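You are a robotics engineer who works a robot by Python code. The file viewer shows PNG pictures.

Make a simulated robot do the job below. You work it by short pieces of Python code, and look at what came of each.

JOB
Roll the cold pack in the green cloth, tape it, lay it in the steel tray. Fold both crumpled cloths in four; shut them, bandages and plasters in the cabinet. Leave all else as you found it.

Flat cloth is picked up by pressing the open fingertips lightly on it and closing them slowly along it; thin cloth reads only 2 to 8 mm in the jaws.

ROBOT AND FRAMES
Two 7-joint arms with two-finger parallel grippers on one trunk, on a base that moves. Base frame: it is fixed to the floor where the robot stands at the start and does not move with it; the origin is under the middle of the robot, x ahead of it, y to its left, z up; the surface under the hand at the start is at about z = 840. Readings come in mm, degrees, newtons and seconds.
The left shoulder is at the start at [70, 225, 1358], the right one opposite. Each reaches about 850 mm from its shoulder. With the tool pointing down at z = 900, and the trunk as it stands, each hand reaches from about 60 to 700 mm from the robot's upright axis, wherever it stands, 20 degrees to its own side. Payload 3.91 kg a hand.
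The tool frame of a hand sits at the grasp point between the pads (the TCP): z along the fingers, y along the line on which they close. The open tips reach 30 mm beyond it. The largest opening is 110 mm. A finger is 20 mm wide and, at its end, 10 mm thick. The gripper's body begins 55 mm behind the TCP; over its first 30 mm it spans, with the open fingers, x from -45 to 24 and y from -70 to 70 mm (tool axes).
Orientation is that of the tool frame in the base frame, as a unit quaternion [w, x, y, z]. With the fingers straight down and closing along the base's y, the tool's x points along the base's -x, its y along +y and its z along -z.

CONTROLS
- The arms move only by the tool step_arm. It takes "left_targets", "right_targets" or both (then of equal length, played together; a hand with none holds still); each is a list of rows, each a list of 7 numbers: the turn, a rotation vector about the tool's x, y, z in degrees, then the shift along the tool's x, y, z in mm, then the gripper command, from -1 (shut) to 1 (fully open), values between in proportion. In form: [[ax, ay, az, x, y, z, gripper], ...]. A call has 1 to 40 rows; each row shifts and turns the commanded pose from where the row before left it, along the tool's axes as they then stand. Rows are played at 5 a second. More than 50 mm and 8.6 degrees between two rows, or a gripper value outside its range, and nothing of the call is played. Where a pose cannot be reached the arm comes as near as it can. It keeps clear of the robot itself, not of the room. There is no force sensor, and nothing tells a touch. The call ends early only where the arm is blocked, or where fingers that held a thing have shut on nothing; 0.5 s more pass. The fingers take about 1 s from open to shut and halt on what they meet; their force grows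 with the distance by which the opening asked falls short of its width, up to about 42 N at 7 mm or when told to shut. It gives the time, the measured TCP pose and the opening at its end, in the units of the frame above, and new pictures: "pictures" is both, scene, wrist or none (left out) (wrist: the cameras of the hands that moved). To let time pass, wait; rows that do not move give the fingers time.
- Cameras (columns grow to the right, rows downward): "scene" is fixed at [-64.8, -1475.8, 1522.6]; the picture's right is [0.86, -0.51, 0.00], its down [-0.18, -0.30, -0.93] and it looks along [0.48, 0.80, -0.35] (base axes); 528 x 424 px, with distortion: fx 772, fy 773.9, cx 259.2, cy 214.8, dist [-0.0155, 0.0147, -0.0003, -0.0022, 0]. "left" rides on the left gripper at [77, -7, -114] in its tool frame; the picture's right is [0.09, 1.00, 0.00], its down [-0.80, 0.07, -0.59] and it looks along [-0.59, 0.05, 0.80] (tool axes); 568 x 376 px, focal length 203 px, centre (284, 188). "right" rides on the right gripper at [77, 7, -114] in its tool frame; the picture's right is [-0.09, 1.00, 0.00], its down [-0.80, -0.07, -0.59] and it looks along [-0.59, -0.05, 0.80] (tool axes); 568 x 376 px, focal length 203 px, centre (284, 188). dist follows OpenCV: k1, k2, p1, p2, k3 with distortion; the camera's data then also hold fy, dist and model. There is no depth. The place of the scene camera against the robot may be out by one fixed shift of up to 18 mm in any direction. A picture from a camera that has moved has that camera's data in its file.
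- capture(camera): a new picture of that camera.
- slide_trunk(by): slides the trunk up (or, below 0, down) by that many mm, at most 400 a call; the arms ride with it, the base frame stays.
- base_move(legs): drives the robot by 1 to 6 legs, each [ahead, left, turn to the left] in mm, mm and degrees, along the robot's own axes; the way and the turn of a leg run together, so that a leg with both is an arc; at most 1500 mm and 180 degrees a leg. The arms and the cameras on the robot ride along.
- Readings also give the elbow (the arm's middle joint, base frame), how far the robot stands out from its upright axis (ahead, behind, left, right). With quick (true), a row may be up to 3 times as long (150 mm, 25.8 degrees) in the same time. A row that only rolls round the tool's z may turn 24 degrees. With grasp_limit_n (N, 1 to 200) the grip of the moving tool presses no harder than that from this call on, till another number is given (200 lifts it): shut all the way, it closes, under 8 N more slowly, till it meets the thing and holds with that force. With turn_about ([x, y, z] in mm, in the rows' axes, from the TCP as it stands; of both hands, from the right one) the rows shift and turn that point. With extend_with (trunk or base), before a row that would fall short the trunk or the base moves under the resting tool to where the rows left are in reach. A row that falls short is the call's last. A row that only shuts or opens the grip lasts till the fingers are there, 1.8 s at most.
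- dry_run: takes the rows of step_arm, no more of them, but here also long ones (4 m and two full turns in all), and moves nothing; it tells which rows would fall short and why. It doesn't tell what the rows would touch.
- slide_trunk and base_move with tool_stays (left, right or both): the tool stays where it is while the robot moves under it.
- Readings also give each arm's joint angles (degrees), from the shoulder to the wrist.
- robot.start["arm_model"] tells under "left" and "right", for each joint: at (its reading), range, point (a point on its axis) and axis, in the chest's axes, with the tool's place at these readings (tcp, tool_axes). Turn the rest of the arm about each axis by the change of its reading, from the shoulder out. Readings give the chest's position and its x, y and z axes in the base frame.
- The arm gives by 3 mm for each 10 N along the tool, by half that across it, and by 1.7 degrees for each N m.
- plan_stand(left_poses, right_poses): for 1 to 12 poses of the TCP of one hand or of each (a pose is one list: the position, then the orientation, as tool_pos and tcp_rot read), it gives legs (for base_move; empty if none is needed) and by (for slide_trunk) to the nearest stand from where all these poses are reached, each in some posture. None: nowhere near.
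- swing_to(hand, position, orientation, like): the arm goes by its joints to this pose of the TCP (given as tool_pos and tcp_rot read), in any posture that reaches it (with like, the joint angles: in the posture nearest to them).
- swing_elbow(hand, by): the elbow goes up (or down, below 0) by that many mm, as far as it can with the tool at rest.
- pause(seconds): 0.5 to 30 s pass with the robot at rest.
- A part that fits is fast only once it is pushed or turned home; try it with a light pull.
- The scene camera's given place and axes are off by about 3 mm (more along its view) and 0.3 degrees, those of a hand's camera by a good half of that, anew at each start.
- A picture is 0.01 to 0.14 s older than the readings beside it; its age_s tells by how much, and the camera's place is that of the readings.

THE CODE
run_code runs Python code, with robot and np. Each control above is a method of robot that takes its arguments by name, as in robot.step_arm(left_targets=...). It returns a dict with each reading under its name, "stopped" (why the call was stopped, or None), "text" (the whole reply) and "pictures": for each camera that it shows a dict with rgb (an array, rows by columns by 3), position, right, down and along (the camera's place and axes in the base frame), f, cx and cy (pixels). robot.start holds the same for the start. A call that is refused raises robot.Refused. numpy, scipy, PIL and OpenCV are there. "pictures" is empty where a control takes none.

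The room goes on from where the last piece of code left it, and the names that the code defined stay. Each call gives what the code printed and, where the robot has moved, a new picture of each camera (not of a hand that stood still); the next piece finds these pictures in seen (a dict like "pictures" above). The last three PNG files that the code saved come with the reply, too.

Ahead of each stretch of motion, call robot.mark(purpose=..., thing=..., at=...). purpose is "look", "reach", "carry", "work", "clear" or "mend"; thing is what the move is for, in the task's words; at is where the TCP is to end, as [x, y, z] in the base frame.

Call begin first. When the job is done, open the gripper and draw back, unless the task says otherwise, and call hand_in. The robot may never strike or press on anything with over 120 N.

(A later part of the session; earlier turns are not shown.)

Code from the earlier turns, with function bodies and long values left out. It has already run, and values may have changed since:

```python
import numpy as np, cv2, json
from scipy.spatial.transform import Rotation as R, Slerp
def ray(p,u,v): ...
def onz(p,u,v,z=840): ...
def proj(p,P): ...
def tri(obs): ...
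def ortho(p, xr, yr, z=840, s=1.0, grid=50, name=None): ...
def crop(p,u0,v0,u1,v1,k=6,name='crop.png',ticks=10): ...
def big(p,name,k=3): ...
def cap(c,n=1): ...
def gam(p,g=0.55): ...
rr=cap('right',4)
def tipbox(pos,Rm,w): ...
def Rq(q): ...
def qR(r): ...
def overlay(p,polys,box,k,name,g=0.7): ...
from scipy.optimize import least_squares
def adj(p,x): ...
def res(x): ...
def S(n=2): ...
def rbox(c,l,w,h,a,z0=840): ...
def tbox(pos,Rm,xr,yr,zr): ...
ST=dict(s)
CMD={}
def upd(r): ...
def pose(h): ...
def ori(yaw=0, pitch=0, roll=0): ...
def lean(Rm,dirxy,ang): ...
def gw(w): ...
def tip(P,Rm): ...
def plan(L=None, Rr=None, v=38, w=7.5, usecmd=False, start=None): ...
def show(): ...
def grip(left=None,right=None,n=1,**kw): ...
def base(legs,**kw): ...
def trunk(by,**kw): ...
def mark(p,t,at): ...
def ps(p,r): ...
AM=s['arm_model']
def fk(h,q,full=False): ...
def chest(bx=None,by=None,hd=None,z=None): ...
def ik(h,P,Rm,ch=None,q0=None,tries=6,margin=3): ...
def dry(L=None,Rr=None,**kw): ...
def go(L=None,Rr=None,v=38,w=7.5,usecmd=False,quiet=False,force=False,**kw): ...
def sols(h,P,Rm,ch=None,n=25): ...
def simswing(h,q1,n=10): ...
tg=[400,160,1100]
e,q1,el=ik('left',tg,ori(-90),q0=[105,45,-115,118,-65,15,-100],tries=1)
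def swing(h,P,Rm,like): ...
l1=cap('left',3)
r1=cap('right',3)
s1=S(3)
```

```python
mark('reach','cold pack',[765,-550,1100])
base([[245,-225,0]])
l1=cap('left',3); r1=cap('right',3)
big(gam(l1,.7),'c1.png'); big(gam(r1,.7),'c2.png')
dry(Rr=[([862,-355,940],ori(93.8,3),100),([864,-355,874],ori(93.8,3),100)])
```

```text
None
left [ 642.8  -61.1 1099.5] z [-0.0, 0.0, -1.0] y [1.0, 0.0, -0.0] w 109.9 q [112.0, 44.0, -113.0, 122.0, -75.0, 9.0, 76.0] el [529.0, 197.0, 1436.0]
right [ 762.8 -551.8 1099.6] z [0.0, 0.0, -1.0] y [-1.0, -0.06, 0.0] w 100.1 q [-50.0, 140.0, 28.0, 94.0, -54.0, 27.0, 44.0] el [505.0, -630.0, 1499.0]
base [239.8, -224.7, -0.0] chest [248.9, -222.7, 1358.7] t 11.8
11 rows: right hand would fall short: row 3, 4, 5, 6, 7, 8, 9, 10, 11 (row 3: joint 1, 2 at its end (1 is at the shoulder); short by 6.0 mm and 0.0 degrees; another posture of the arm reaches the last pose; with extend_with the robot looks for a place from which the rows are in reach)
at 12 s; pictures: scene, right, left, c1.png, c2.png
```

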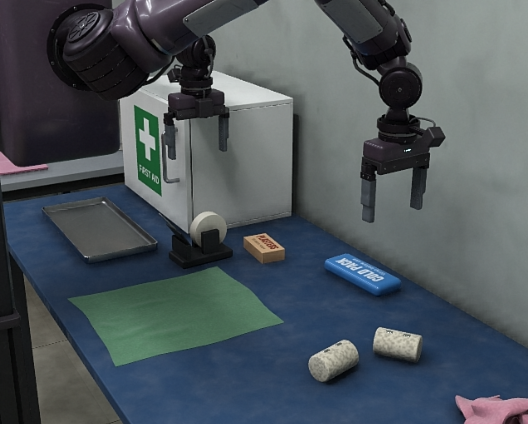

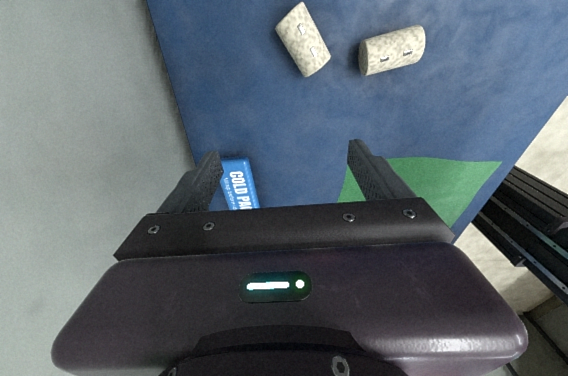

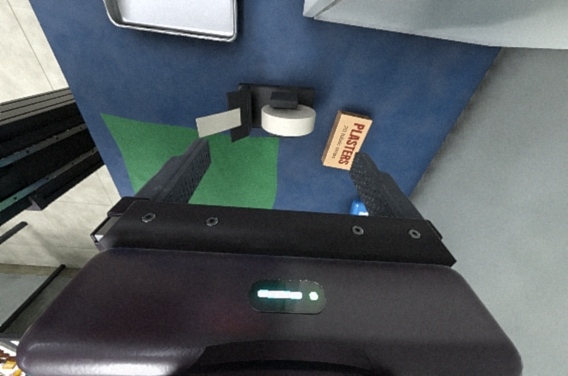

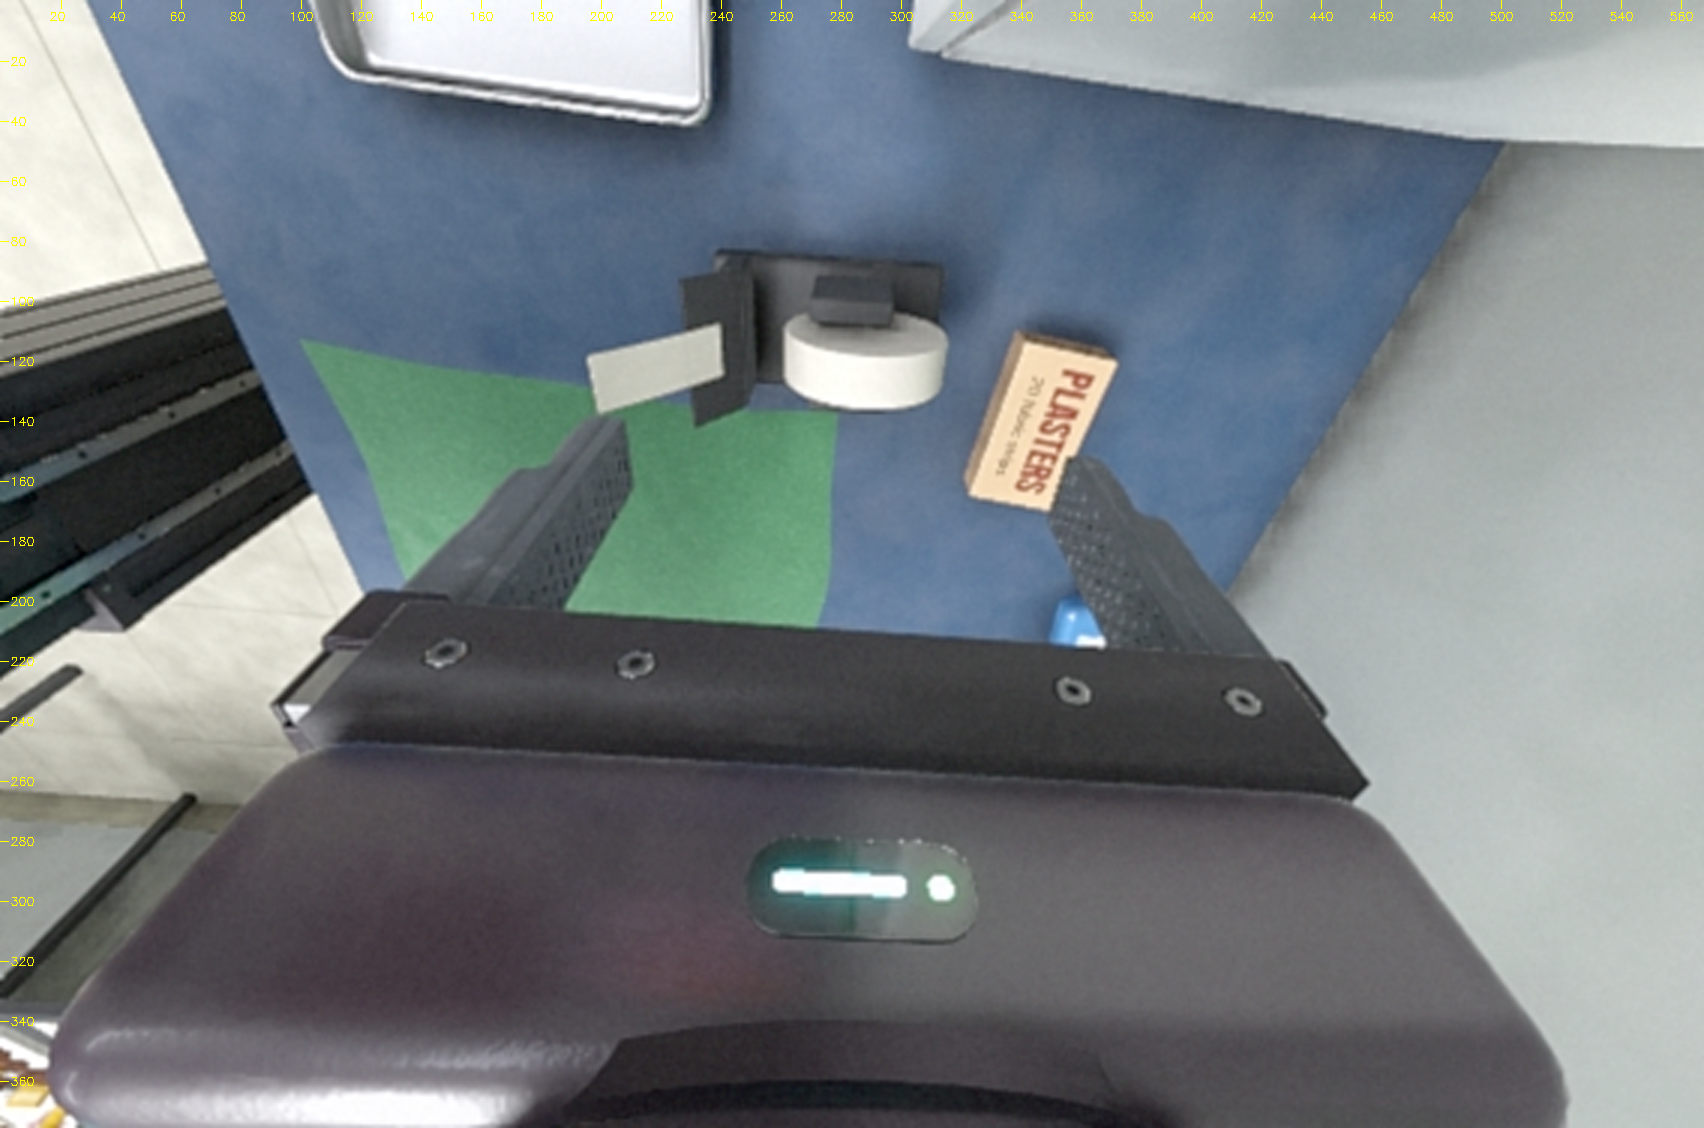

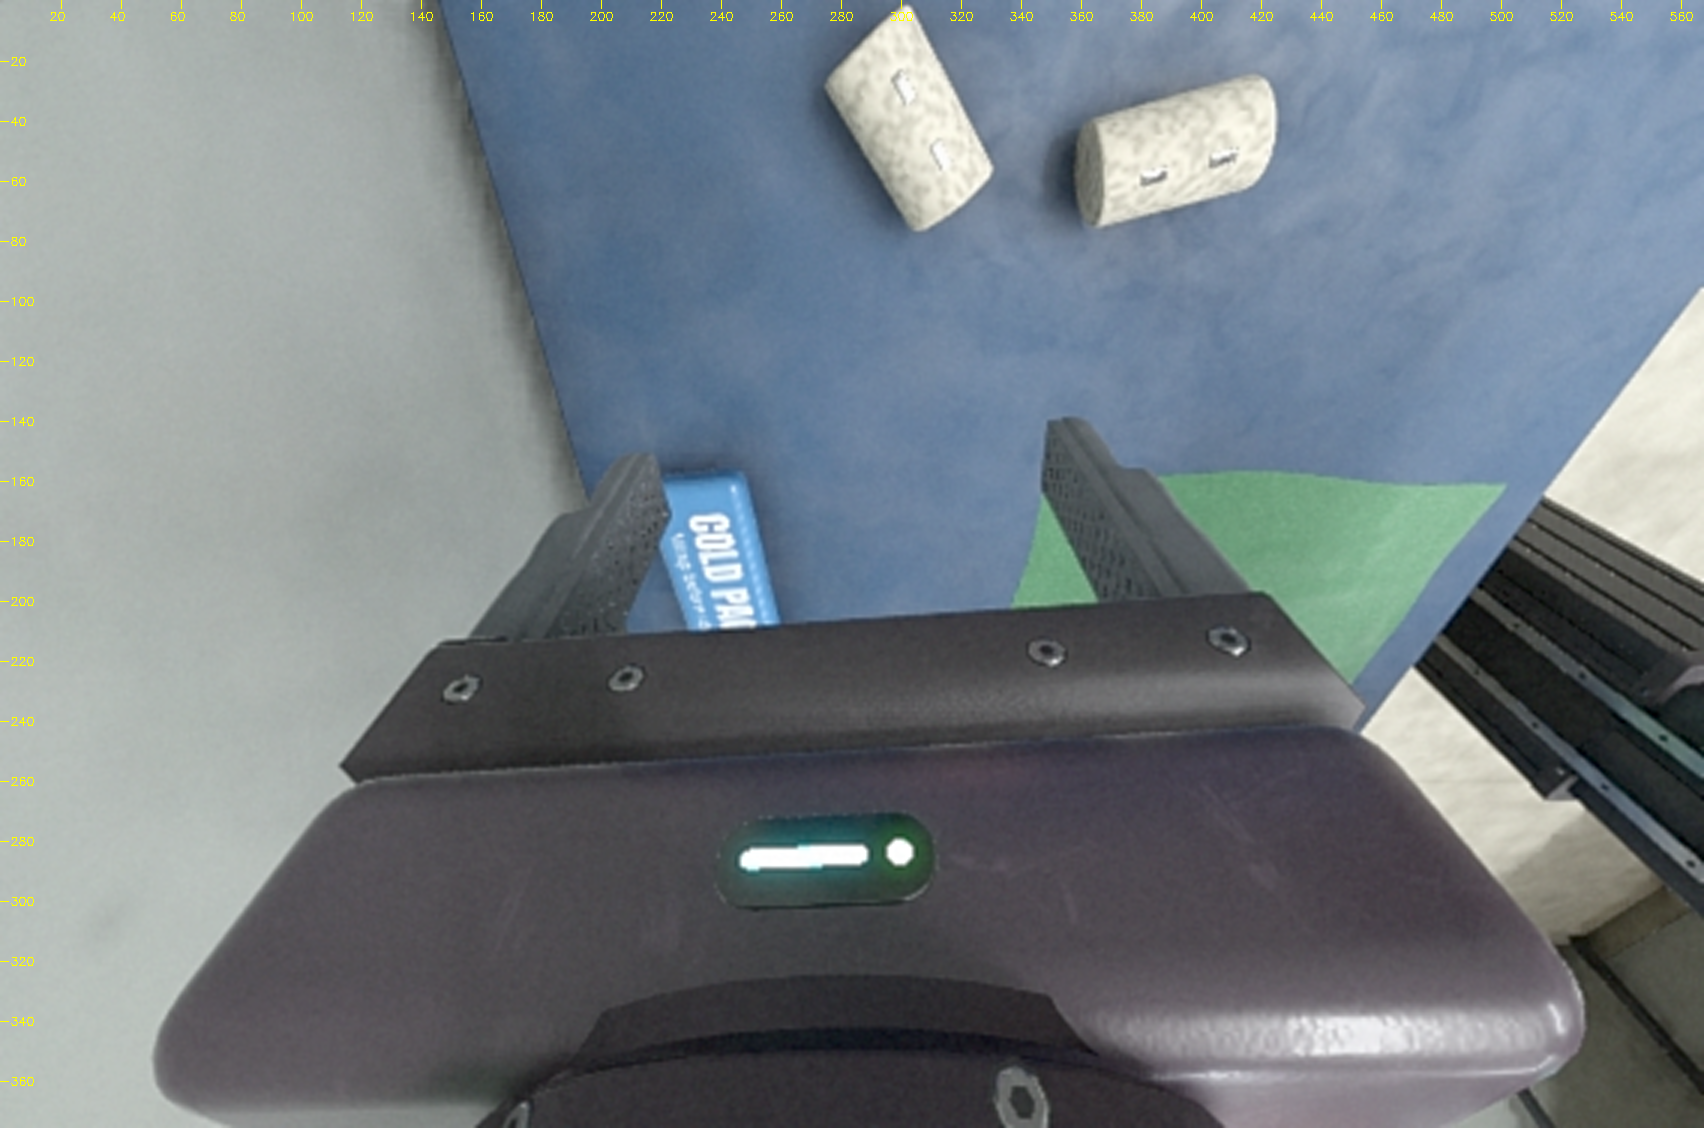

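```python
l_disp=cap('left',6); r_band=r1
crop(l_disp,185,75,325,150,11,'c1.png')
for nm,a,b,c in [('tip,+y',(196,118),(158.5,213),(503,209)),('tip,-y',(199,137.5),(166,219),(489,209.5)),('root,+y',(240,107.5),(172,228),(470,209)),('root,-y',(241,124.5),(181,233.5),(465,208))]:
    print(nm,tri([(l_disp,*a),(s1,*b)]),tri([(l_disp,*a),(rr,*c)]))
for nm,a,b,c in [('ledge tip +y',(226.5,92.5),(165,223),(488,204)),('ledge tip -y',(231.5,141.5),(180.5,233.5),(443,205))]:
    print(nm,tri([(l_disp,*a),(s1,*b)]),tri([(l_disp,*a),(rr,*c)]))
```

```text
tip,+y (array([537.2, -74.9, 959.7]), [array([3.1, 1.4]), array([-1.8, -0.3])]) (array([536.5, -74.6, 961.2]), [array([2.1, 1.5]), array([ 2.1, -1. ])])
tip,-y (array([ 537.9, -103.4,  955.7]), [array([5. , 2.2]), array([-3.2, -0.4])]) (array([535.3, -98.6, 962.5]), [array([0.8, 0.6]), array([ 0.9, -0.5])])
root,+y (array([577.2, -67.5, 914.4]), [array([-2.1, -1.2]), array([1.5, 0. ])]) (array([581.4, -70.7, 912.7]), [array([1.2, 1.1]), array([ 1.1, -0.7])])
root,-y (array([580.6, -95. , 910.5]), [array([0.5, 0.3]), array([-0.4,  0. ])]) (array([578.2, -89.6, 917.4]), [array([-2.1, -1.9]), array([-1.9,  1.4])])
ledge tip +y (array([565.2, -49.2, 922.4]), [array([0.5, 0.3]), array([-0.3, -0. ])]) (array([565.4, -51. , 919. ]), [array([1.3, 1.2]), array([ 1.4, -0.7])])
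ledge tip -y (array([ 567.7, -119. ,  921.6]), [array([0.9, 0.4]), array([-0.7,  0. ])]) (array([ 566.2, -124.4,  912.5]), [array([1.3, 1.2]), array([ 1.3, -1. ])])
at 12 s; pictures: c1.png
```

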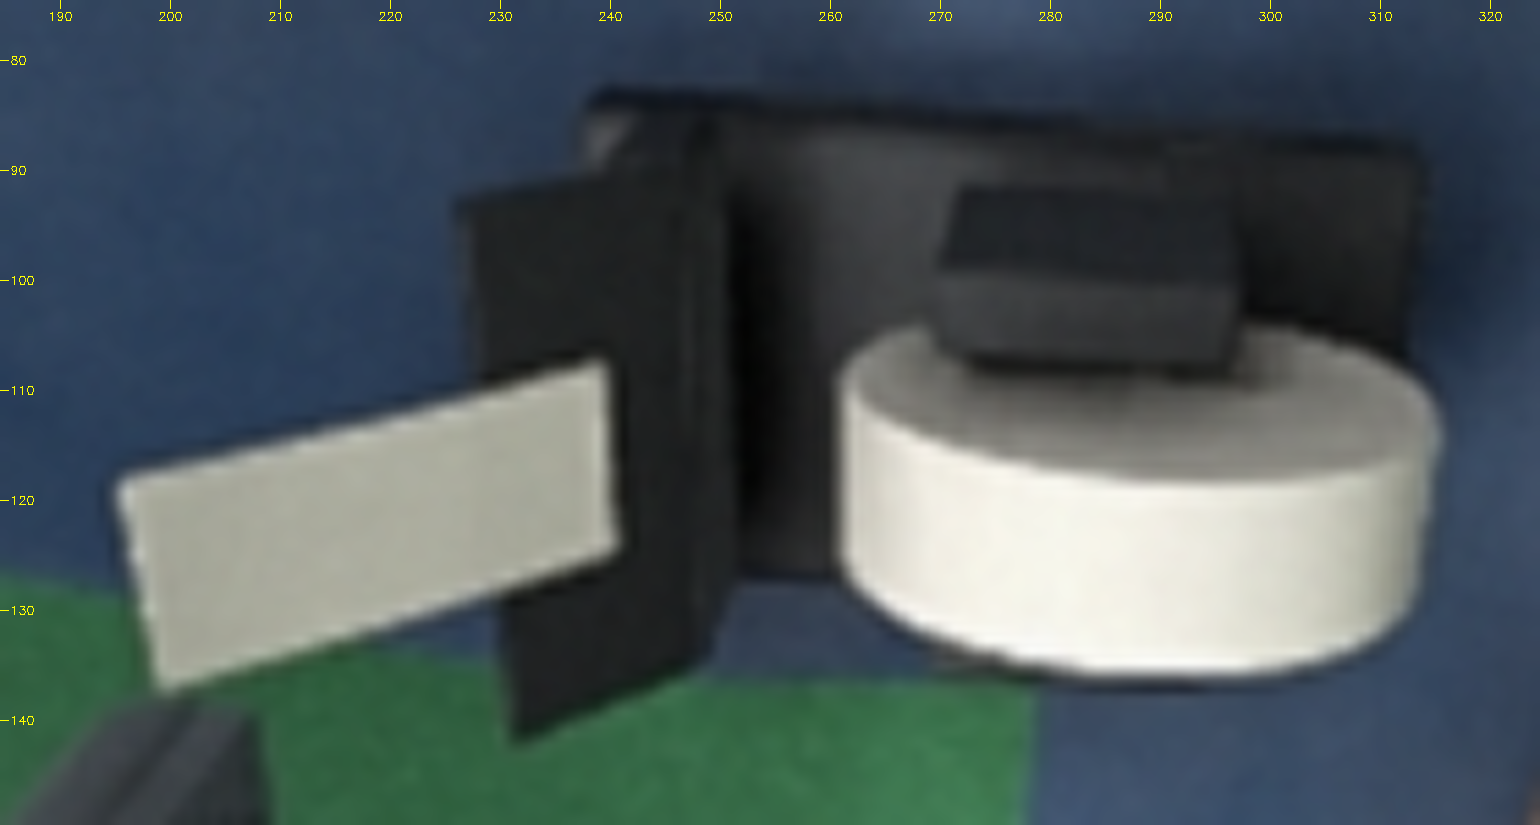

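```python
pre=[855,-357,965]; Rg=ori(93.8,3)
e,q1,el=ik('right',pre,Rg,q0=[88,15,-125,45,-50,25,40],tries=1); print(e,q1,el)
simswing('right',q1)
print(ik('right',[862,-355,873],Rg,q0=q1,tries=1))
ortho(r_band,(500,950),(-720,-250),z=864,s=2.5,grid=20,name='o1.png')
```

```text
0.0 [  91.1   11.1 -125.7   55.6  -57.9   17.7   46.5] [ 612.6 -486.7 1352.4]
0.0 [ 760. -550. 1072.] z [0.0, -0.0, -1.0] wrist [ 759. -549. 1292.] el [ 507. -629. 1499.]
0.1 [ 744. -690. 1100.] z [0.1, -0.01, -0.99] wrist [ 721. -687. 1319.] el [ 439. -680. 1499.]
0.2 [ 693. -777. 1079.] z [0.15, 0.04, -0.99] wrist [ 659. -786. 1296.] el [ 379. -718. 1467.]
0.3 [ 646. -798. 1016.] z [0.18, 0.16, -0.97] wrist [ 606. -832. 1229.] el [ 341. -740. 1411.]
0.4 [ 627. -754.  936.] z [0.18, 0.31, -0.93] wrist [ 588. -822. 1141.] el [ 333. -745. 1343.]
0.5 [ 637. -663.  869.] z [0.13, 0.46, -0.88] wrist [ 608. -765. 1062.] el [ 358. -732. 1281.]
0.6 [ 664. -554.  833.] z [0.04, 0.56, -0.83] wrist [ 655. -678. 1015.] el [ 409. -704. 1238.]
0.7 [ 694. -454.  825.] z [-0.07, 0.57, -0.82] wrist [ 710. -579. 1005.] el [ 474. -662. 1225.]
0.8 [ 729. -385.  838.] z [-0.15, 0.47, -0.87] wrist [ 762. -488. 1029.] el [ 538. -610. 1243.]
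0.9 [ 780. -355.  870.] z [-0.12, 0.27, -0.96] wrist [ 807. -413. 1080.] el [ 588. -550. 1289.]
1.0 [ 857. -357.  935.] z [0.05, 0.0, -1.0] wrist [ 845. -357. 1155.] el [ 613. -487. 1352.]
(np.float64(0.0), array([  77.5,    1. , -133. ,   34.2,  -49.7,   23.4,   44.3]), array([ 605. , -435.6, 1280.4]))
at 12 s; pictures: o1.png
```

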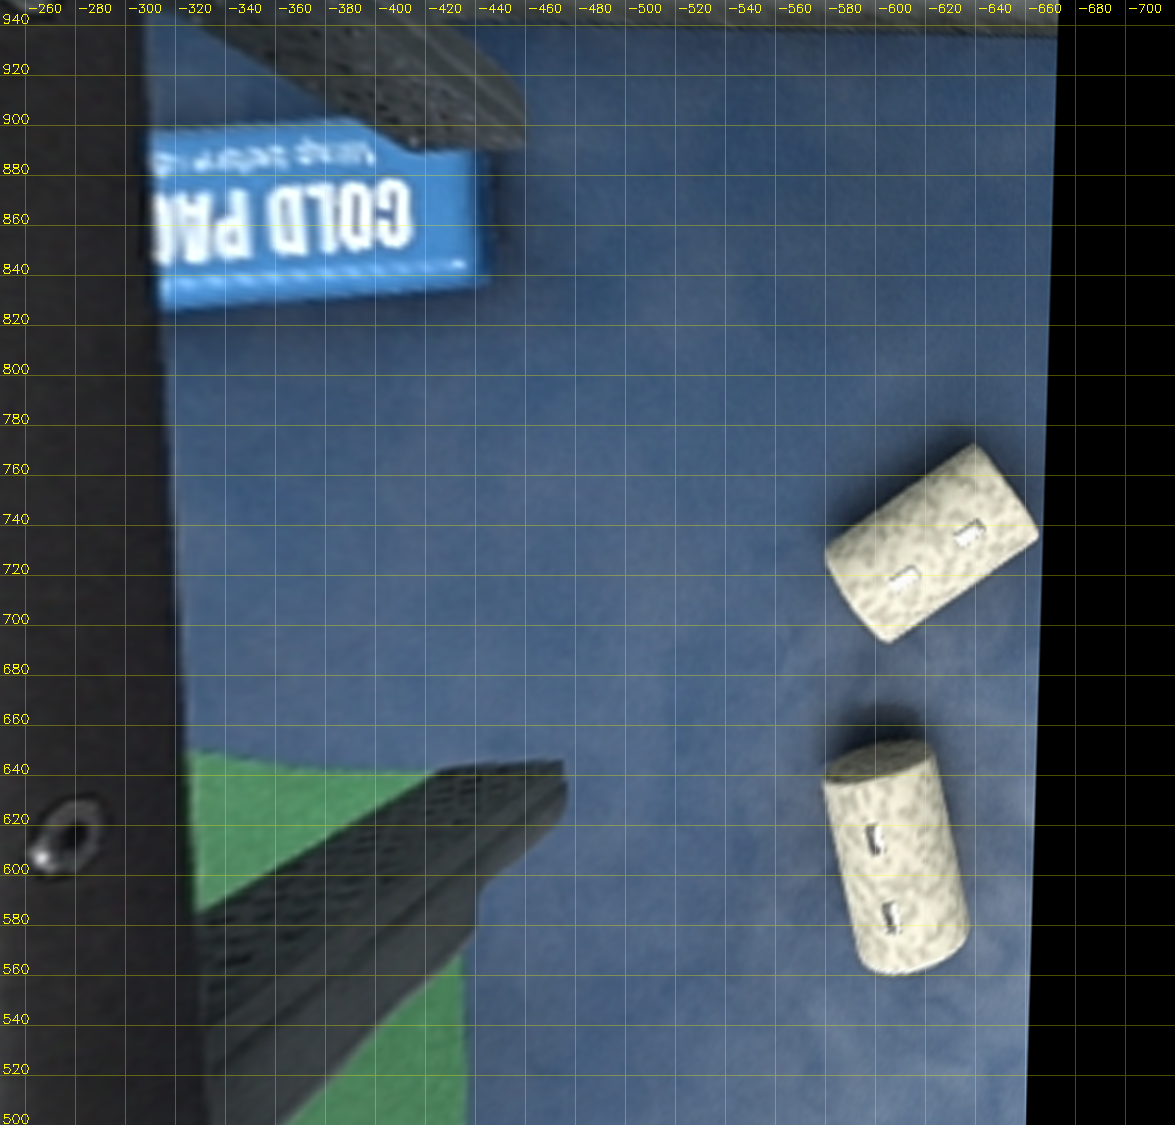

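```python
for pre in([810,-420,1070],[830,-380,1040]):
    e,q1,el=ik('right',pre,Rg,q0=[110,25,-115,80,-60,15,40],tries=1); print(e,q1,el)
    simswing('right',q1)
```

```text
0.0 [ 106.    30.6 -121.1   81.6  -67.3   14.5   47.1] [ 574.6 -582.6 1422.4]
0.0 [ 760. -550. 1072.] z [0.0, -0.0, -1.0] wrist [ 759. -549. 1292.] el [ 507. -629. 1499.]
0.1 [ 743. -675. 1111.] z [0.1, -0.03, -0.99] wrist [ 722. -668. 1330.] el [ 440. -674. 1509.]
0.2 [ 700. -751. 1108.] z [0.15, 0.01, -0.99] wrist [ 667. -753. 1326.] el [ 379. -709. 1488.]
0.3 [ 663. -770. 1069.] z [0.18, 0.12, -0.98] wrist [ 623. -795. 1283.] el [ 338. -733. 1443.]
0.4 [ 652. -736. 1014.] z [0.2, 0.26, -0.95] wrist [ 609. -793. 1222.] el [ 326. -744. 1386.]
0.5 [ 667. -662.  969.] z [0.17, 0.41, -0.9] wrist [ 629. -752. 1166.] el [ 345. -743. 1332.]
0.6 [ 694. -570.  947.] z [0.11, 0.51, -0.85] wrist [ 671. -683. 1135.] el [ 389. -729. 1296.]
0.7 [ 721. -484.  949.] z [0.01, 0.53, -0.85] wrist [ 717. -601. 1135.] el [ 447. -705. 1286.]
0.8 [ 743. -423.  965.] z [-0.06, 0.45, -0.89] wrist [ 756. -523. 1161.] el [ 506. -671. 1307.]
0.9 [ 771. -401.  992.] z [-0.05, 0.27, -0.96] wrist [ 782. -460. 1204.] el [ 552. -630. 1355.]
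1.0 [ 812. -420. 1040.] z [0.05, 0.0, -1.0] wrist [ 800. -420. 1260.] el [ 575. -583. 1422.]
0.0 [ 100.7   21.9 -120.7   72.4  -65.2   14.9   48.1] [ 596.7 -540.9 1401.4]
0.0 [ 760. -550. 1072.] z [0.0, -0.0, -1.0] wrist [ 759. -549. 1292.] el [ 507. -629. 1499.]
0.1 [ 744. -680. 1107.] z [0.1, -0.02, -0.99] wrist [ 722. -674. 1326.] el [ 439. -677. 1505.]
0.2 [ 699. -758. 1098.] z [0.16, 0.03, -0.99] wrist [ 665. -764. 1316.] el [ 379. -713. 1479.]
0.3 [ 660. -777. 1050.] z [0.19, 0.14, -0.97] wrist [ 620. -807. 1264.] el [ 340. -736. 1429.]
0.4 [ 649. -737.  987.] z [0.19, 0.29, -0.94] wrist [ 607. -801. 1193.] el [ 331. -745. 1368.]
0.5 [ 665. -656.  936.] z [0.16, 0.44, -0.88] wrist [ 630. -753. 1130.] el [ 353. -739. 1311.]
0.6 [ 694. -556.  911.] z [0.09, 0.54, -0.84] wrist [ 675. -675. 1095.] el [ 402. -720. 1272.]
0.7 [ 722. -462.  912.] z [-0.02, 0.56, -0.83] wrist [ 726. -585. 1094.] el [ 464. -688. 1263.]
0.8 [ 748. -395.  928.] z [-0.09, 0.47, -0.88] wrist [ 768. -498. 1121.] el [ 526. -645. 1284.]
0.9 [ 781. -368.  957.] z [-0.08, 0.27, -0.96] wrist [ 798. -428. 1168.] el [ 574. -596. 1334.]
1.0 [ 832. -380. 1010.] z [0.05, 0.0, -1.0] wrist [ 820. -380. 1230.] el [ 597. -541. 1401.]
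at 12 s; pictures: none, as the robot has not moved
```

```python
pre=[810,-420,1070]
e,q1,el=ik('right',pre,Rg,q0=[110,25,-115,80,-60,15,40],tries=1)
mark('reach','cold pack',[862,-355,875])
swing('right',pre,Rg,q1)
dry(Rr=[([858,-356,950],Rg,100),([862,-355,874],Rg,100)])
go(Rr=[([858,-356,935],Rg,100)])
r1=cap('right',3)
ortho(r1,(780,950),(-500,-200),z=862,s=4,grid=20,name='o1.png')
```

```text
None
left [ 642.2  -60.  1099.8] z [0.0, -0.0, -1.0] y [1.0, 0.0, 0.0] w 109.9 q [112.0, 44.0, -113.0, 122.0, -75.0, 9.0, 76.0] el [529.0, 197.0, 1436.0]
right [ 809.9 -420.5 1069.7] z [0.05, -0.0, -1.0] y [-1.0, -0.07, -0.05] w 100.1 q [104.0, 32.0, -118.0, 82.0, -70.0, 13.0, 46.0] el [571.0, -589.0, 1416.0]
base [239.8, -224.7, -0.0] chest [248.4, -221.4, 1359.0] t 18.3
7 rows: every row is in reach
right 6 rows; at [ 859.5 -355.3  935.1] err [1.5 0.7 0.1] ang 0.2 w 100.1
at 21 s; pictures: scene, right, o1.png
```

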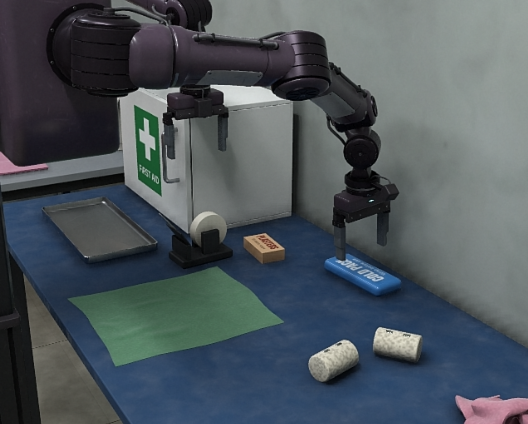

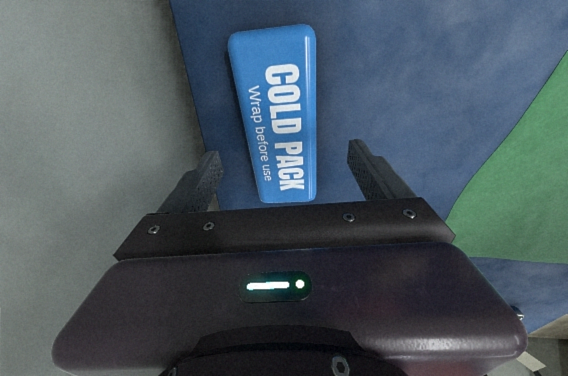

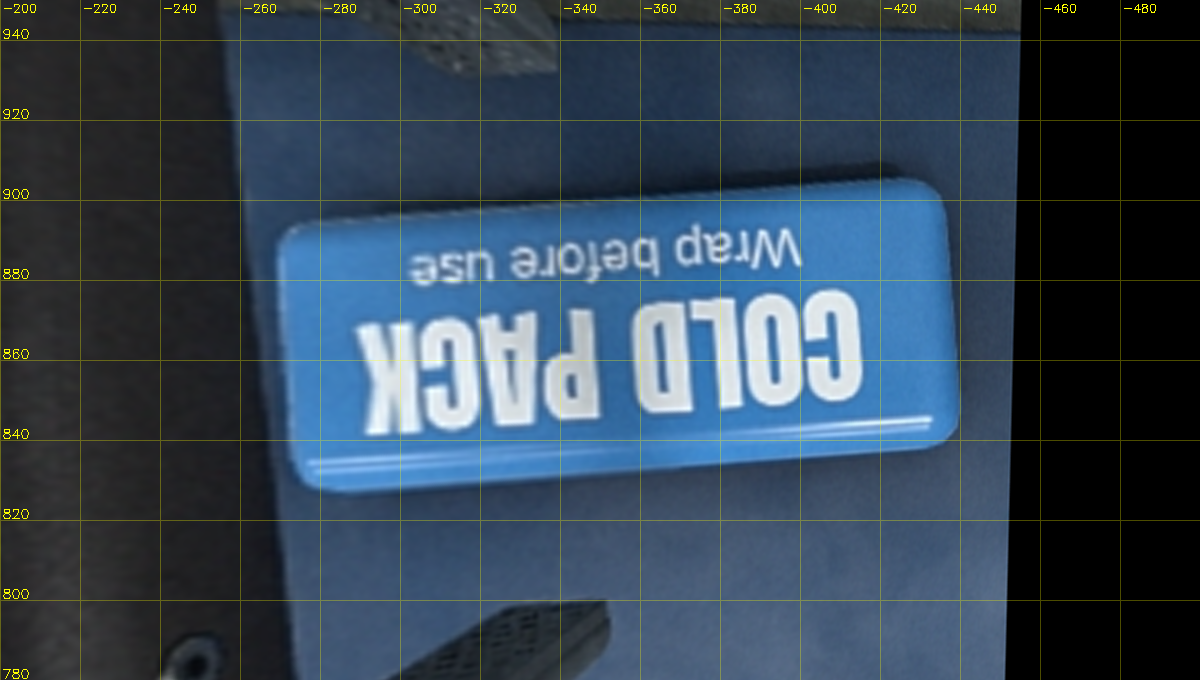

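```python
Rg=ori(94.5,2)
mark('reach','cold pack',[865,-354,876])
go(Rr=[([865,-354,876],Rg,94)],v=25)
grip(right=0,grasp_limit_n=14)
show()
```

```text
right 4 rows; at [ 864.3 -354.7  876.6] err [-0.7 -0.7  0.6] ang 0.7 w 94.1
grip 109.9 70.3 None
left [ 642.4  -59.3 1099.6] z [-0.0, -0.0, -1.0] y [1.0, -0.0, -0.0] w 109.9 q [112.0, 44.0, -113.0, 122.0, -75.0, 9.0, 76.0] el [529.0, 197.0, 1436.0]
right [ 864.1 -354.2  875.7] z [0.04, -0.0, -1.0] y [-1.0, -0.07, -0.04] w 70.3 q [76.0, 0.0, -126.0, 30.0, -56.0, 20.0, 36.0] el [600.0, -433.0, 1273.0]
base [239.8, -224.7, -0.0] chest [249.1, -220.6, 1358.9] t 24.9
at 25 s; pictures: scene, right
```

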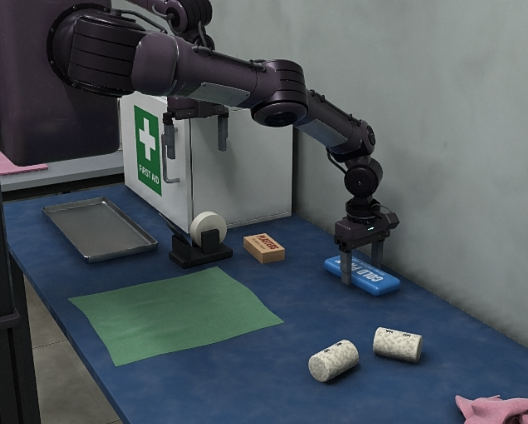

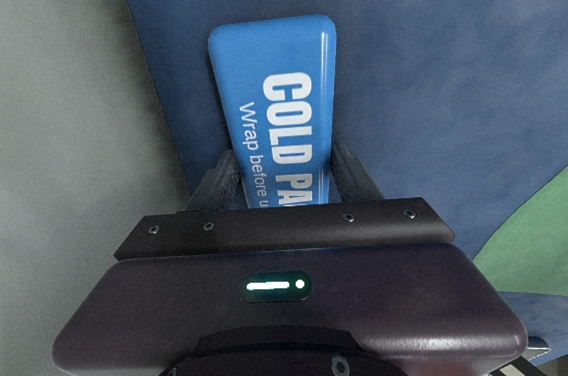

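```python
def segd(a,b,c,d):
    t=np.linspace(0,1,15)[:,None]; A=a+(b-a)*t; B=c+(d-c)*t
    return np.min(np.linalg.norm(A[:,None]-B[None],axis=2))
def armpts(h,q,ch):
    c,A=ch; p,a,pts=fk(h,q,True); return np.array([c+A@x for x in (pts[1],pts[3],pts[4],pts[5],p)])
def margin(h,q):
    lo,hi=np.array(AM[h]['range']).T; return min((q-lo).min(),(hi-q).min())
def ikm(h,P,Rm,ch,q0):
    c,A=ch; Pl=A.T@(np.array(P,float)-c); Rl=A.T@Rm.as_matrix(); lo,hi=np.array(AM[h]['range']).T; q0=np.clip(np.array(q0,float),lo+1.1,hi-1.1)
    def f(q):
        p,a=fk(h,q); m=np.minimum(q-lo,hi-q)
        return np.r_[p-Pl,R.from_matrix(a@Rl.T).as_rotvec()*200,(q-q0)*0.002,np.maximum(0,20-m)*0.02]
    o=least_squares(f,q0,bounds=(lo+1,hi-1),max_nfev=80); return np.linalg.norm(o.fun[:6]),o.x
def testpair(poses,ch,ql,qr):
    for pl,rl,pr,rr_ in poses:
        el,ql=ikm('left',pl,rl,ch,ql); er,qr=ikm('right',pr,rr_,ch,qr)
        a=armpts('left',ql,ch); b=armpts('right',qr,ch)
        d=min(segd(a[i],a[i+1],b[j],b[j+1]) for i in range(3) for j in range(3))
        print('  L',round(el,1),ql.round(),a[1].round(),'R',round(er,1),qr.round(),b[1].round(),'gap',round(d))
def pp(y,z,roll,xl=390,xr=570):
    a,b=ori(-93,0,roll),ori(87,0,roll); return tip([xl,y+6,z],a),a,tip([xr,y-6,z],b),b
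seq=[pp(-410,842,25),pp(-475,850,25),pp(-380,930,-10),pp(-275,860,-45),pp(-215,842,-25),pp(-270,900,10),pp(-335,870,45)]
for b in[(60,-300,0,1358),(60,-300,0,1280),(100,-330,0,1300),(30,-330,0,1300)]:
    print(b); testpair(seq,chest(*b),[80,30,-105,100,-70,-15,70],[90,30,-115,80,-60,15,40])
```

```text
(60, -300, 0, 1358)
  L 37.6 [  64.  -22. -112.   57.  -83.  -16.   82.] [ 372. -207. 1234.] R 0.0 [  72.   34. -111.   73.  -40.   13.   45.] [ 376. -679. 1273.] gap 148
  L 23.2 [  21.  -22.  -67.   57.    3. -104.  -30.] [ 234. -207. 1108.] R 0.0 [  74.   41. -113.   74.  -40.   18.   39.] [ 358. -710. 1286.] gap 187
  L 0.0 [  -5.   -4.  -43.  108.    6. -101.  -57.] [ 121. -113. 1060.] R 0.0 [  94.    5. -125.   74.  -66.    9.   72.] [ 431. -539. 1367.] gap 178
  L 19.3 [ -10.  -22.   -0.   99.   76. -112. -171.] [ 105. -190. 1081.] R 27.8 [  43.  -22.  -60.   29.   -3. -101.  -34.] [ 323. -399. 1166.] gap 102
  L 0.0 [ -16.  -22.   -2.  106.   63.  -93. -159.] [  75. -191. 1085.] R 23.0 [ 40. -22. -48.  34. -11. -90. -29.] [ 316. -401. 1158.] gap 132
  L 0.0 [   4.   13.  -52.  108.   15. -110.  -56.] [ 166.  -27. 1064.] R 0.0 [ 17. -16. -14.  76. -12. -94. -57.] [ 235. -440. 1090.] gap 84
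  L 40.2 [  24.  -13.  -71.   58.   -0. -114.  -29.] [ 252. -164. 1097.] R 0.0 [ 29. -22.  52.  57. -78. -91. -44.] [ 282. -430. 1118.] gap 42
(60, -300, 0, 1280)
  L 37.1 [  82.  -22. -115.   72.  -83.    2.   93.] [ 398. -207. 1235.] R 0.0 [  81.   40. -109.   85.  -47.   13.   49.] [ 369. -705. 1237.] gap 159
  L 69.3 [  77.  -22. -106.   68.  -83.   -6.   89.] [ 393. -208. 1215.] R 0.0 [  83.   47. -111.   85.  -48.   17.   43.] [ 345. -735. 1248.] gap 177
  L 0.0 [  94.    9. -106.  111.  -64.   -3.   98.] [ 429.  -51. 1298.] R 0.0 [ 107.    6. -128.   83.  -66.   19.   77.] [ 421. -542. 1358.] gap 138
  L 0.0 [  72.   57. -116.  119.  -21.    2.   44.] [ 297.  165. 1218.] R 78.3 [  86.  -22. -128.   50.  -83.    6.   73.] [ 401. -400. 1251.] gap 171
  L 0.0 [  80.   55. -118.  121.  -39.   -9.   53.] [ 313.  158. 1239.] R 48.0 [  76.  -22. -107.   37.  -83.  -10.   64.] [ 393. -397. 1212.] gap 164
  L 0.0 [ 106.    2. -123.  113.  -64.    6.  103.] [ 422.  -81. 1353.] R 0.0 [  89.   11. -106.   76.  -65.    7.   70.] [ 429. -564. 1270.] gap 164
  L 65.8 [  93.  -22. -124.   83.  -83.   16.   98.] [ 403. -205. 1286.] R 0.0 [  73.   41. -102.   84.  -35.   23.   49.] [ 359. -708. 1207.] gap 183
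(100, -330, 0, 1300)
  L 24.5 [  80.  -22. -118.   78.  -83.    1.   99.] [ 436. -236. 1243.] R 0.0 [  78.   40. -110.   91.  -43.    6.   53.] [ 407. -734. 1244.] gap 162
  L 55.5 [  75.  -22. -111.   73.  -83.   -5.   95.] [ 431. -237. 1226.] R 0.0 [  80.   48. -111.   93.  -44.   10.   47.] [ 379. -769. 1258.] gap 171
  L 0.0 [  91.   13. -108.  120.  -64.  -10.  101.] [ 467.  -60. 1300.] R 0.0 [ 106.    3. -127.   88.  -65.   16.   85.] [ 463. -557. 1371.] gap 141
  L 0.0 [  70.   64. -121.  122.  -17.    2.   37.] [ 306.  154. 1238.] R 87.0 [  83.  -22. -124.   54.  -83.    2.   78.] [ 439. -429. 1258.] gap 188
  L 0.0 [  76.   63. -121.  125.  -35.  -13.   44.] [ 315.  152. 1253.] R 54.5 [  71.  -22. -102.   41.  -83.  -18.   67.] [ 426. -427. 1211.] gap 171
  L 0.0 [ 102.    6. -125.  121.  -65.   -2.  107.] [ 466.  -94. 1355.] R 0.0 [  85.    8. -104.   80.  -65.    1.   75.] [ 468. -582. 1269.] gap 170
  L 54.0 [  90.  -22. -126.   87.  -83.   15.  104.] [ 443. -235. 1289.] R 0.0 [  69.   41. -102.   90.  -31.   15.   51.] [ 394. -738. 1212.] gap 180
(30, -330, 0, 1300)
  L 23.5 [  80.  -22. -118.   66.  -83.    1.   87.] [ 366. -236. 1245.] R 0.0 [  78.   31. -108.   73.  -46.   15.   48.] [ 362. -693. 1240.] gap 143
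  L 54.9 [  76.  -22. -110.   63.  -83.   -7.   84.] [ 362. -237. 1229.] R 0.0 [  80.   38. -110.   75.  -47.   19.   43.] [ 343. -728. 1252.] gap 160
  L 0.0 [  91.   15. -107.  108.  -64.   -5.   89.] [ 395.  -48. 1299.] R 0.0 [ 101.   -2. -129.   68.  -67.   22.   73.] [ 396. -530. 1349.] gap 126
  L 0.0 [  69.   58. -113.  111.  -23.    9.   40.] [ 260.  138. 1231.] R 98.0 [  76.  -22. -114.   36.  -83.  -15.   61.] [ 362. -428. 1227.] gap 173
  L 0.0 [  77.   57. -115.  114.  -40.   -5.   46.] [ 273.  134. 1251.] R 41.4 [ 42. -22. -46.  41. -10. -95. -32.] [ 294. -432. 1108.] gap 151
  L 0.0 [ 103.    8. -125.  110.  -65.    3.   95.] [ 395.  -81. 1355.] R 0.0 [ 26. -19. -19.  71.   9. -99. -70.] [ 243. -452. 1058.] gap 79
  L 53.2 [  91.  -22. -129.   77.  -83.   14.   93.] [ 373. -234. 1292.] R 15.9 [  36.  -22.   15.   56.   83. -109. -170.] [ 281. -450. 1085.] gap 7
at 25 s; pictures: none, as the robot has not moved
```

```python
def pp(y,z,rl,rr_,xl=390,xr=570):
    a,b=ori(-93,0,rl),ori(87,0,rr_); return tip([xl,y+6,z],a),a,tip([xr,y-6,z],b),b
seq=[pp(-410,842,0,10),pp(-465,850,0,10),pp(-380,930,-20,0),pp(-265,870,-40,-5),pp(-205,842,-10,0),pp(-260,900,-5,15),pp(-325,875,5,35)]
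for b in[(60,-330,0,1358),(20,-330,0,1358),(60,-360,0,1358),(60,-330,0,1300)]:
    print(b); testpair(seq,chest(*b),[90,10,-115,90,-70,0,90],[90,30,-115,80,-60,15,40])
```

```text
(60, -330, 0, 1358)
  L 0.0 [  72.   -4. -115.   83.  -64.  -15.   85.] [ 412. -146. 1259.] R 0.0 [  76.   21. -114.   71.  -51.    3.   55.] [ 407. -648. 1282.] gap 162
  L 0.0 [  69.  -13. -111.   72.  -68.  -14.   83.] [ 397. -193. 1249.] R 0.0 [  78.   29. -115.   75.  -50.    4.   51.] [ 394. -687. 1295.] gap 158
  L 0.0 [  72.   26. -102.  112.  -56.  -19.   74.] [ 393.    8. 1267.] R 0.0 [  89.   12. -116.   76.  -64.    6.   68.] [ 427. -603. 1346.] gap 189
  L 0.0 [  60.   57. -109.  110.  -24.    1.   35.] [ 281.  135. 1263.] R 0.0 [  77.  -19. -122.   37.  -67.   12.   65.] [ 398. -442. 1285.] gap 230
  L 0.0 [  68.   47. -112.  110.  -49.  -21.   52.] [ 330.   99. 1269.] R 0.0 [ 47. -21. -39.  25. -45. -68.  -3.] [ 343. -437. 1183.] gap 183
  L 0.0 [  76.   33. -110.  114.  -64.  -20.   74.] [ 382.   42. 1290.] R 0.0 [ 52.   3. -59.  56. -76. -34.  37.] [ 375. -556. 1184.] gap 196
  L 0.0 [  83.    4. -121.   99.  -64.  -11.   92.] [ 428. -101. 1314.] R 0.0 [ 42.  22. -55.  66. -65. -11.  22.] [ 332. -653. 1157.] gap 219
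(20, -330, 0, 1358)
  L 0.0 [  72.   -4. -114.   76.  -64.  -12.   78.] [ 372. -147. 1261.] R 0.0 [  76.   15. -115.   58.  -51.   10.   51.] [ 374. -617. 1280.] gap 150
  L 0.0 [  69.  -13. -110.   64.  -68.  -12.   76.] [ 357. -196. 1251.] R 0.0 [  78.   23. -116.   63.  -51.   11.   48.] [ 366. -657. 1292.] gap 145
  L 0.0 [  73.   25. -101.  105.  -56.  -14.   70.] [ 357.    3. 1274.] R 0.0 [  88.    7. -118.   64.  -64.   11.   62.] [ 390. -577. 1342.] gap 188
  L 0.0 [  61.   54. -106.  104.  -28.    5.   36.] [ 255.  124. 1259.] R 12.2 [  77.  -22. -131.   30.  -61.   21.   65.] [ 353. -431. 1286.] gap 227
  L 0.0 [  69.   44. -110.  104.  -51.  -17.   50.] [ 301.   88. 1270.] R 32.2 [  71.  -22. -121.   27.  -56.   11.   61.] [ 345. -429. 1262.] gap 158
  L 0.0 [  77.   32. -108.  107.  -64.  -16.   69.] [ 346.   37. 1293.] R 0.0 [  79.   -1. -111.   51.  -54.   13.   60.] [ 383. -532. 1296.] gap 183
  L 0.0 [  83.    5. -120.   92.  -64.   -8.   85.] [ 388.  -99. 1315.] R 0.0 [  71.   21. -107.   62.  -37.   21.   49.] [ 361. -645. 1261.] gap 205
(60, -360, 0, 1358)
  L 0.0 [  77.   -1. -121.   90.  -59.  -12.   88.] [ 421. -160. 1283.] R 0.0 [  75.   17. -113.   68.  -52.    3.   57.] [ 412. -656. 1278.] gap 166
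  L 0.0 [  72.   -8. -114.   79.  -66.  -14.   85.] [ 408. -197. 1259.] R 0.0 [  77.   25. -114.   74.  -51.    3.   53.] [ 401. -698. 1291.] gap 161
  L 0.0 [  76.   31. -107.  115.  -52.  -17.   72.] [ 387.    3. 1286.] R 0.0 [  89.    7. -116.   72.  -64.    7.   70.] [ 430. -606. 1345.] gap 190
  L 0.0 [  64.   61. -115.  110.  -22.    5.   34.] [ 273.  116. 1280.] R 0.0 [ 52. -20. -43.  25. -64. -69.  16.] [ 360. -474. 1200.] gap 230
  L 0.0 [  72.   51. -117.  112.  -45.  -19.   49.] [ 320.   85. 1286.] R 13.2 [ 41. -22. -37.  32. -35. -72. -12.] [ 324. -464. 1165.] gap 178
  L 0.0 [  78.   39. -112.  117.  -62.  -20.   70.] [ 368.   38. 1300.] R 0.0 [ 34. -14. -19.  54. -69. -75.   5.] [ 311. -511. 1130.] gap 197
  L 0.0 [  83.   10. -122.  103.  -64.  -13.   89.] [ 425. -100. 1313.] R 0.0 [ 32.   7. -27.  60. -73. -36.   7.] [ 303. -615. 1114.] gap 219
(60, -330, 0, 1300)
  L 0.0 [  84.   -4. -116.   93.  -65.   -7.   94.] [ 425. -149. 1260.] R 0.0 [  83.   25. -112.   79.  -56.    4.   58.] [ 407. -666. 1258.] gap 169
  L 0.0 [  82.  -14. -113.   82.  -68.   -5.   93.] [ 414. -196. 1252.] R 0.0 [  85.   33. -113.   83.  -56.    5.   54.] [ 391. -705. 1269.] gap 166
  L 0.0 [  85.   26. -104.  118.  -57.  -12.   85.] [ 408.    5. 1270.] R 0.0 [  99.   13. -119.   83.  -64.   12.   73.] [ 425. -607. 1340.] gap 185
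  L 0.0 [  72.   62. -115.  119.  -27.    1.   42.] [ 279.  148. 1244.] R 0.0 [  88.  -16. -123.   51.  -67.   17.   73.] [ 414. -460. 1280.] gap 229
  L 0.0 [  81.   48. -117.  119.  -53.  -17.   61.] [ 339.  105. 1258.] R 0.0 [ 55. -21. -42.  27. -69. -65.  21.] [ 364. -438. 1153.] gap 184
  L 0.0 [  91.   33. -114.  122.  -64.  -12.   83.] [ 393.   39. 1295.] R 11.2 [ 32. -22.   1.  62. -83. -94.   7.] [ 294. -446. 1074.] gap 193
  L 0.0 [  95.    4. -121.  107.  -64.   -3.   98.] [ 431. -103. 1315.] R 21.8 [ 25. -22.  25.  68. -83. -86. -18.] [ 266. -453. 1053.] gap 148
at 25 s; pictures: none, as the robot has not moved
```

```python
mark('carry','cold pack',[479,-261,878])
go(Rr=[([845,-354,945],None,None)])
base([[-155,-90,0]])
Rp=R.from_euler('z',-98.3,degrees=True)*Rg
dry(L=[([400,-40,1080],ori(-93),50)],Rr=[([479,-261,905],Rp,None)])
```

```text
right 4 rows; at [ 845.  -353.6  945.5] err [0.  0.4 0.5] ang 0.1 w 70.3
None
left [ 486.3 -151.  1100.2] z [0.0, -0.0, -1.0] y [1.0, 0.0, -0.0] w 109.9 q [112.0, 44.0, -113.0, 122.0, -75.0, 9.0, 76.0] el [373.0, 107.0, 1436.0]
right [ 689.5 -445.2  945.9] z [0.04, 0.0, -1.0] y [-1.0, -0.08, -0.04] w 70.3 q [87.0, 12.0, -120.0, 56.0, -61.0, 13.0, 44.0] el [453.0, -585.0, 1334.0]
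base [86.0, -309.8, 0.1] chest [92.6, -313.1, 1358.8] t 28.8
17 rows: every row is in reach
at 29 s; pictures: scene, right, left
```

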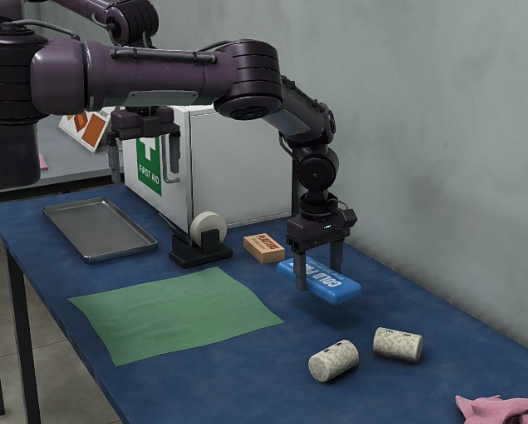

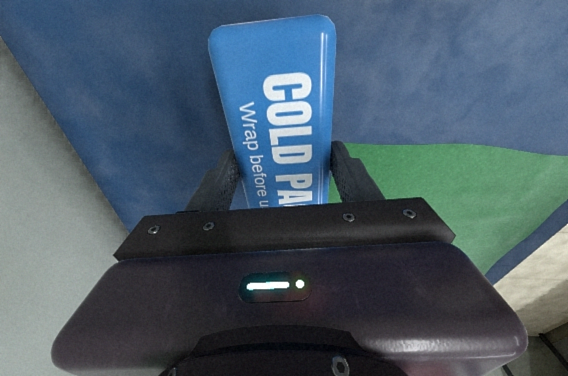

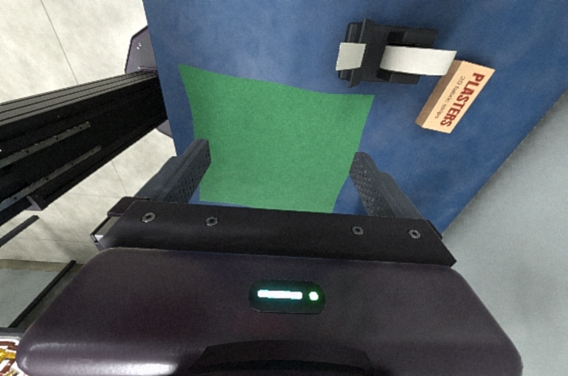

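```python
l_disp2=cap('left',5)
ortho(l_disp2,(250,700),(-500,-50),z=841,s=2,grid=50,name='o3.png')
mark('carry','cold pack',[479,-259,878])
go(L=[([385,-115,1060],ori(-93),60),([375,-115,1050],None,50)],Rr=[([482,-262,915],Rp,None),([479,-259,877.5],Rp,None,12)])
mark('clear','cold pack',[520,-340,960])
grip(right=90)
```

```text
left 20 rows; at [ 375.4 -115.3 1050. ] err [ 0.4 -0.3  0. ] ang 0.2 w 50.0
right 20 rows; at [ 479.6 -258.2  877.6] err [0.6 0.8 0.1] ang 0.2 w 70.3
grip 50.0 90.3 None
at 35 s; pictures: scene, right, left, o3.png
```

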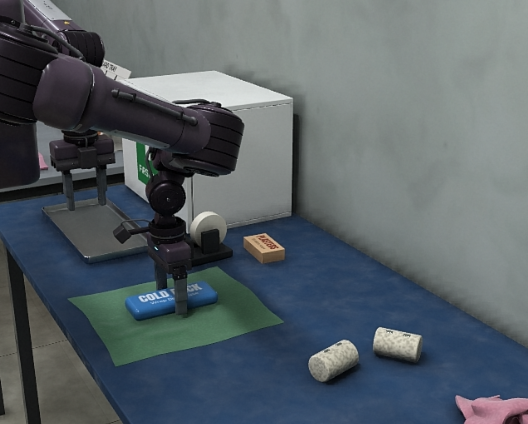

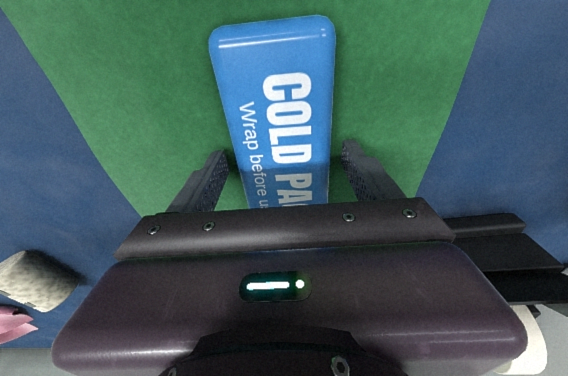

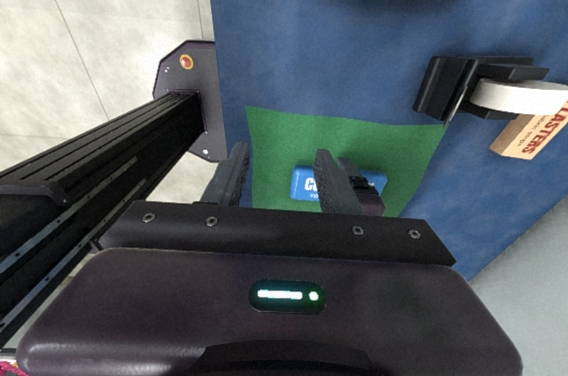

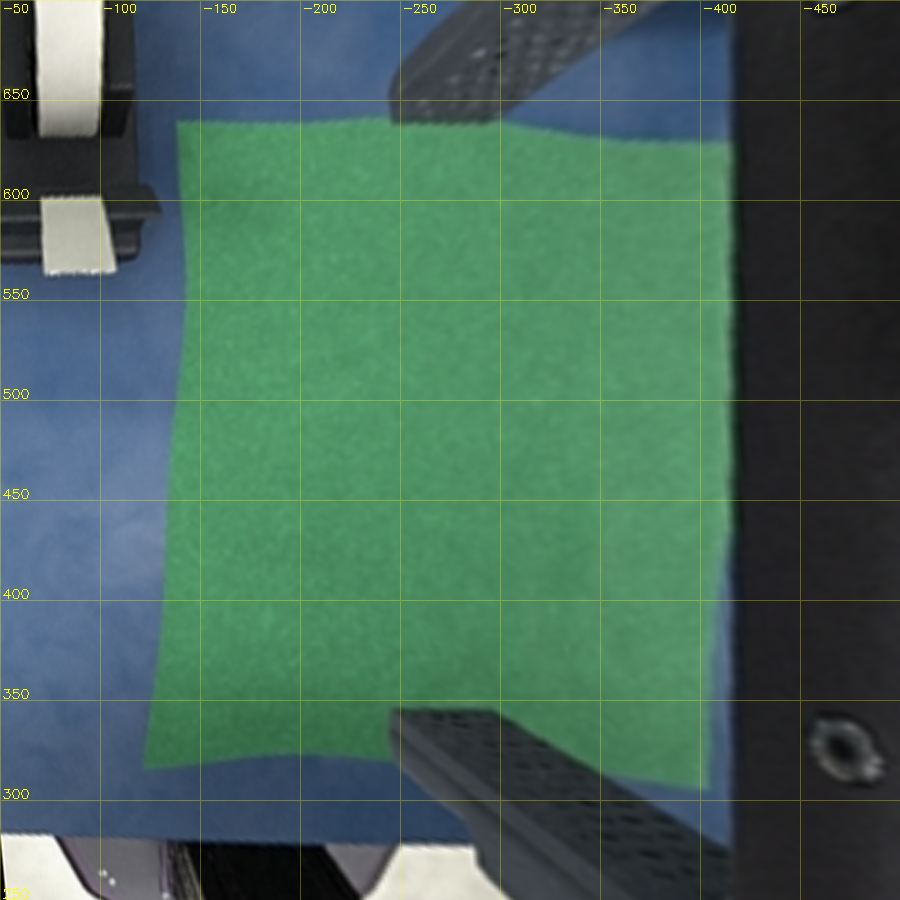

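```python
RL=ori(-93,0,0); RR=ori(87,0,0)
mark('reach','green cloth',[590,-414,872])
Lk=[([372,-130,1040],RL,48),([365,-290,985],RL,44),([370,-400,900],RL,44)]
Rk=[([484,-262,935],None,85),([565,-370,950],ori(50),55),([590,-414,900],RR,44)]
go(L=Lk,Rr=Rk)
show()
l1=cap('left',2); r1=cap('right',2)
ortho(l1,(280,680),(-500,-200),z=841,s=2.5,grid=20,name='o1.png');ortho(r1,(280,680),(-500,-200),z=841,s=2.5,grid=20,name='o2.png')
```

```text
left 17 rows; at [ 369.1 -403.1  901.6] err [-0.9 -3.1  1.6] ang 0.4 w 44.1
right 17 rows; at [ 589.8 -415.1  900. ] err [-0.2 -1.1  0. ] ang 0.1 w 45.5
left [ 369.1 -403.1  901.6] z [0.0, -0.01, -1.0] y [1.0, -0.05, 0.0] w 44.1 q [81.0, -11.0, -120.0, 93.0, -62.0, -11.0, 101.0] el [443.0, -160.0, 1302.0]
right [ 589.8 -415.1  900. ] z [-0.0, 0.0, -1.0] y [-1.0, 0.05, 0.0] w 45.5 q [84.0, 18.0, -120.0, 77.0, -57.0, 2.0, 64.0] el [446.0, -612.0, 1320.0]
base [86.1, -309.7, 0.1] chest [93.2, -314.0, 1359.1] t 39.3
at 39 s; pictures: scene, right, left, o1.png, o2.png
```

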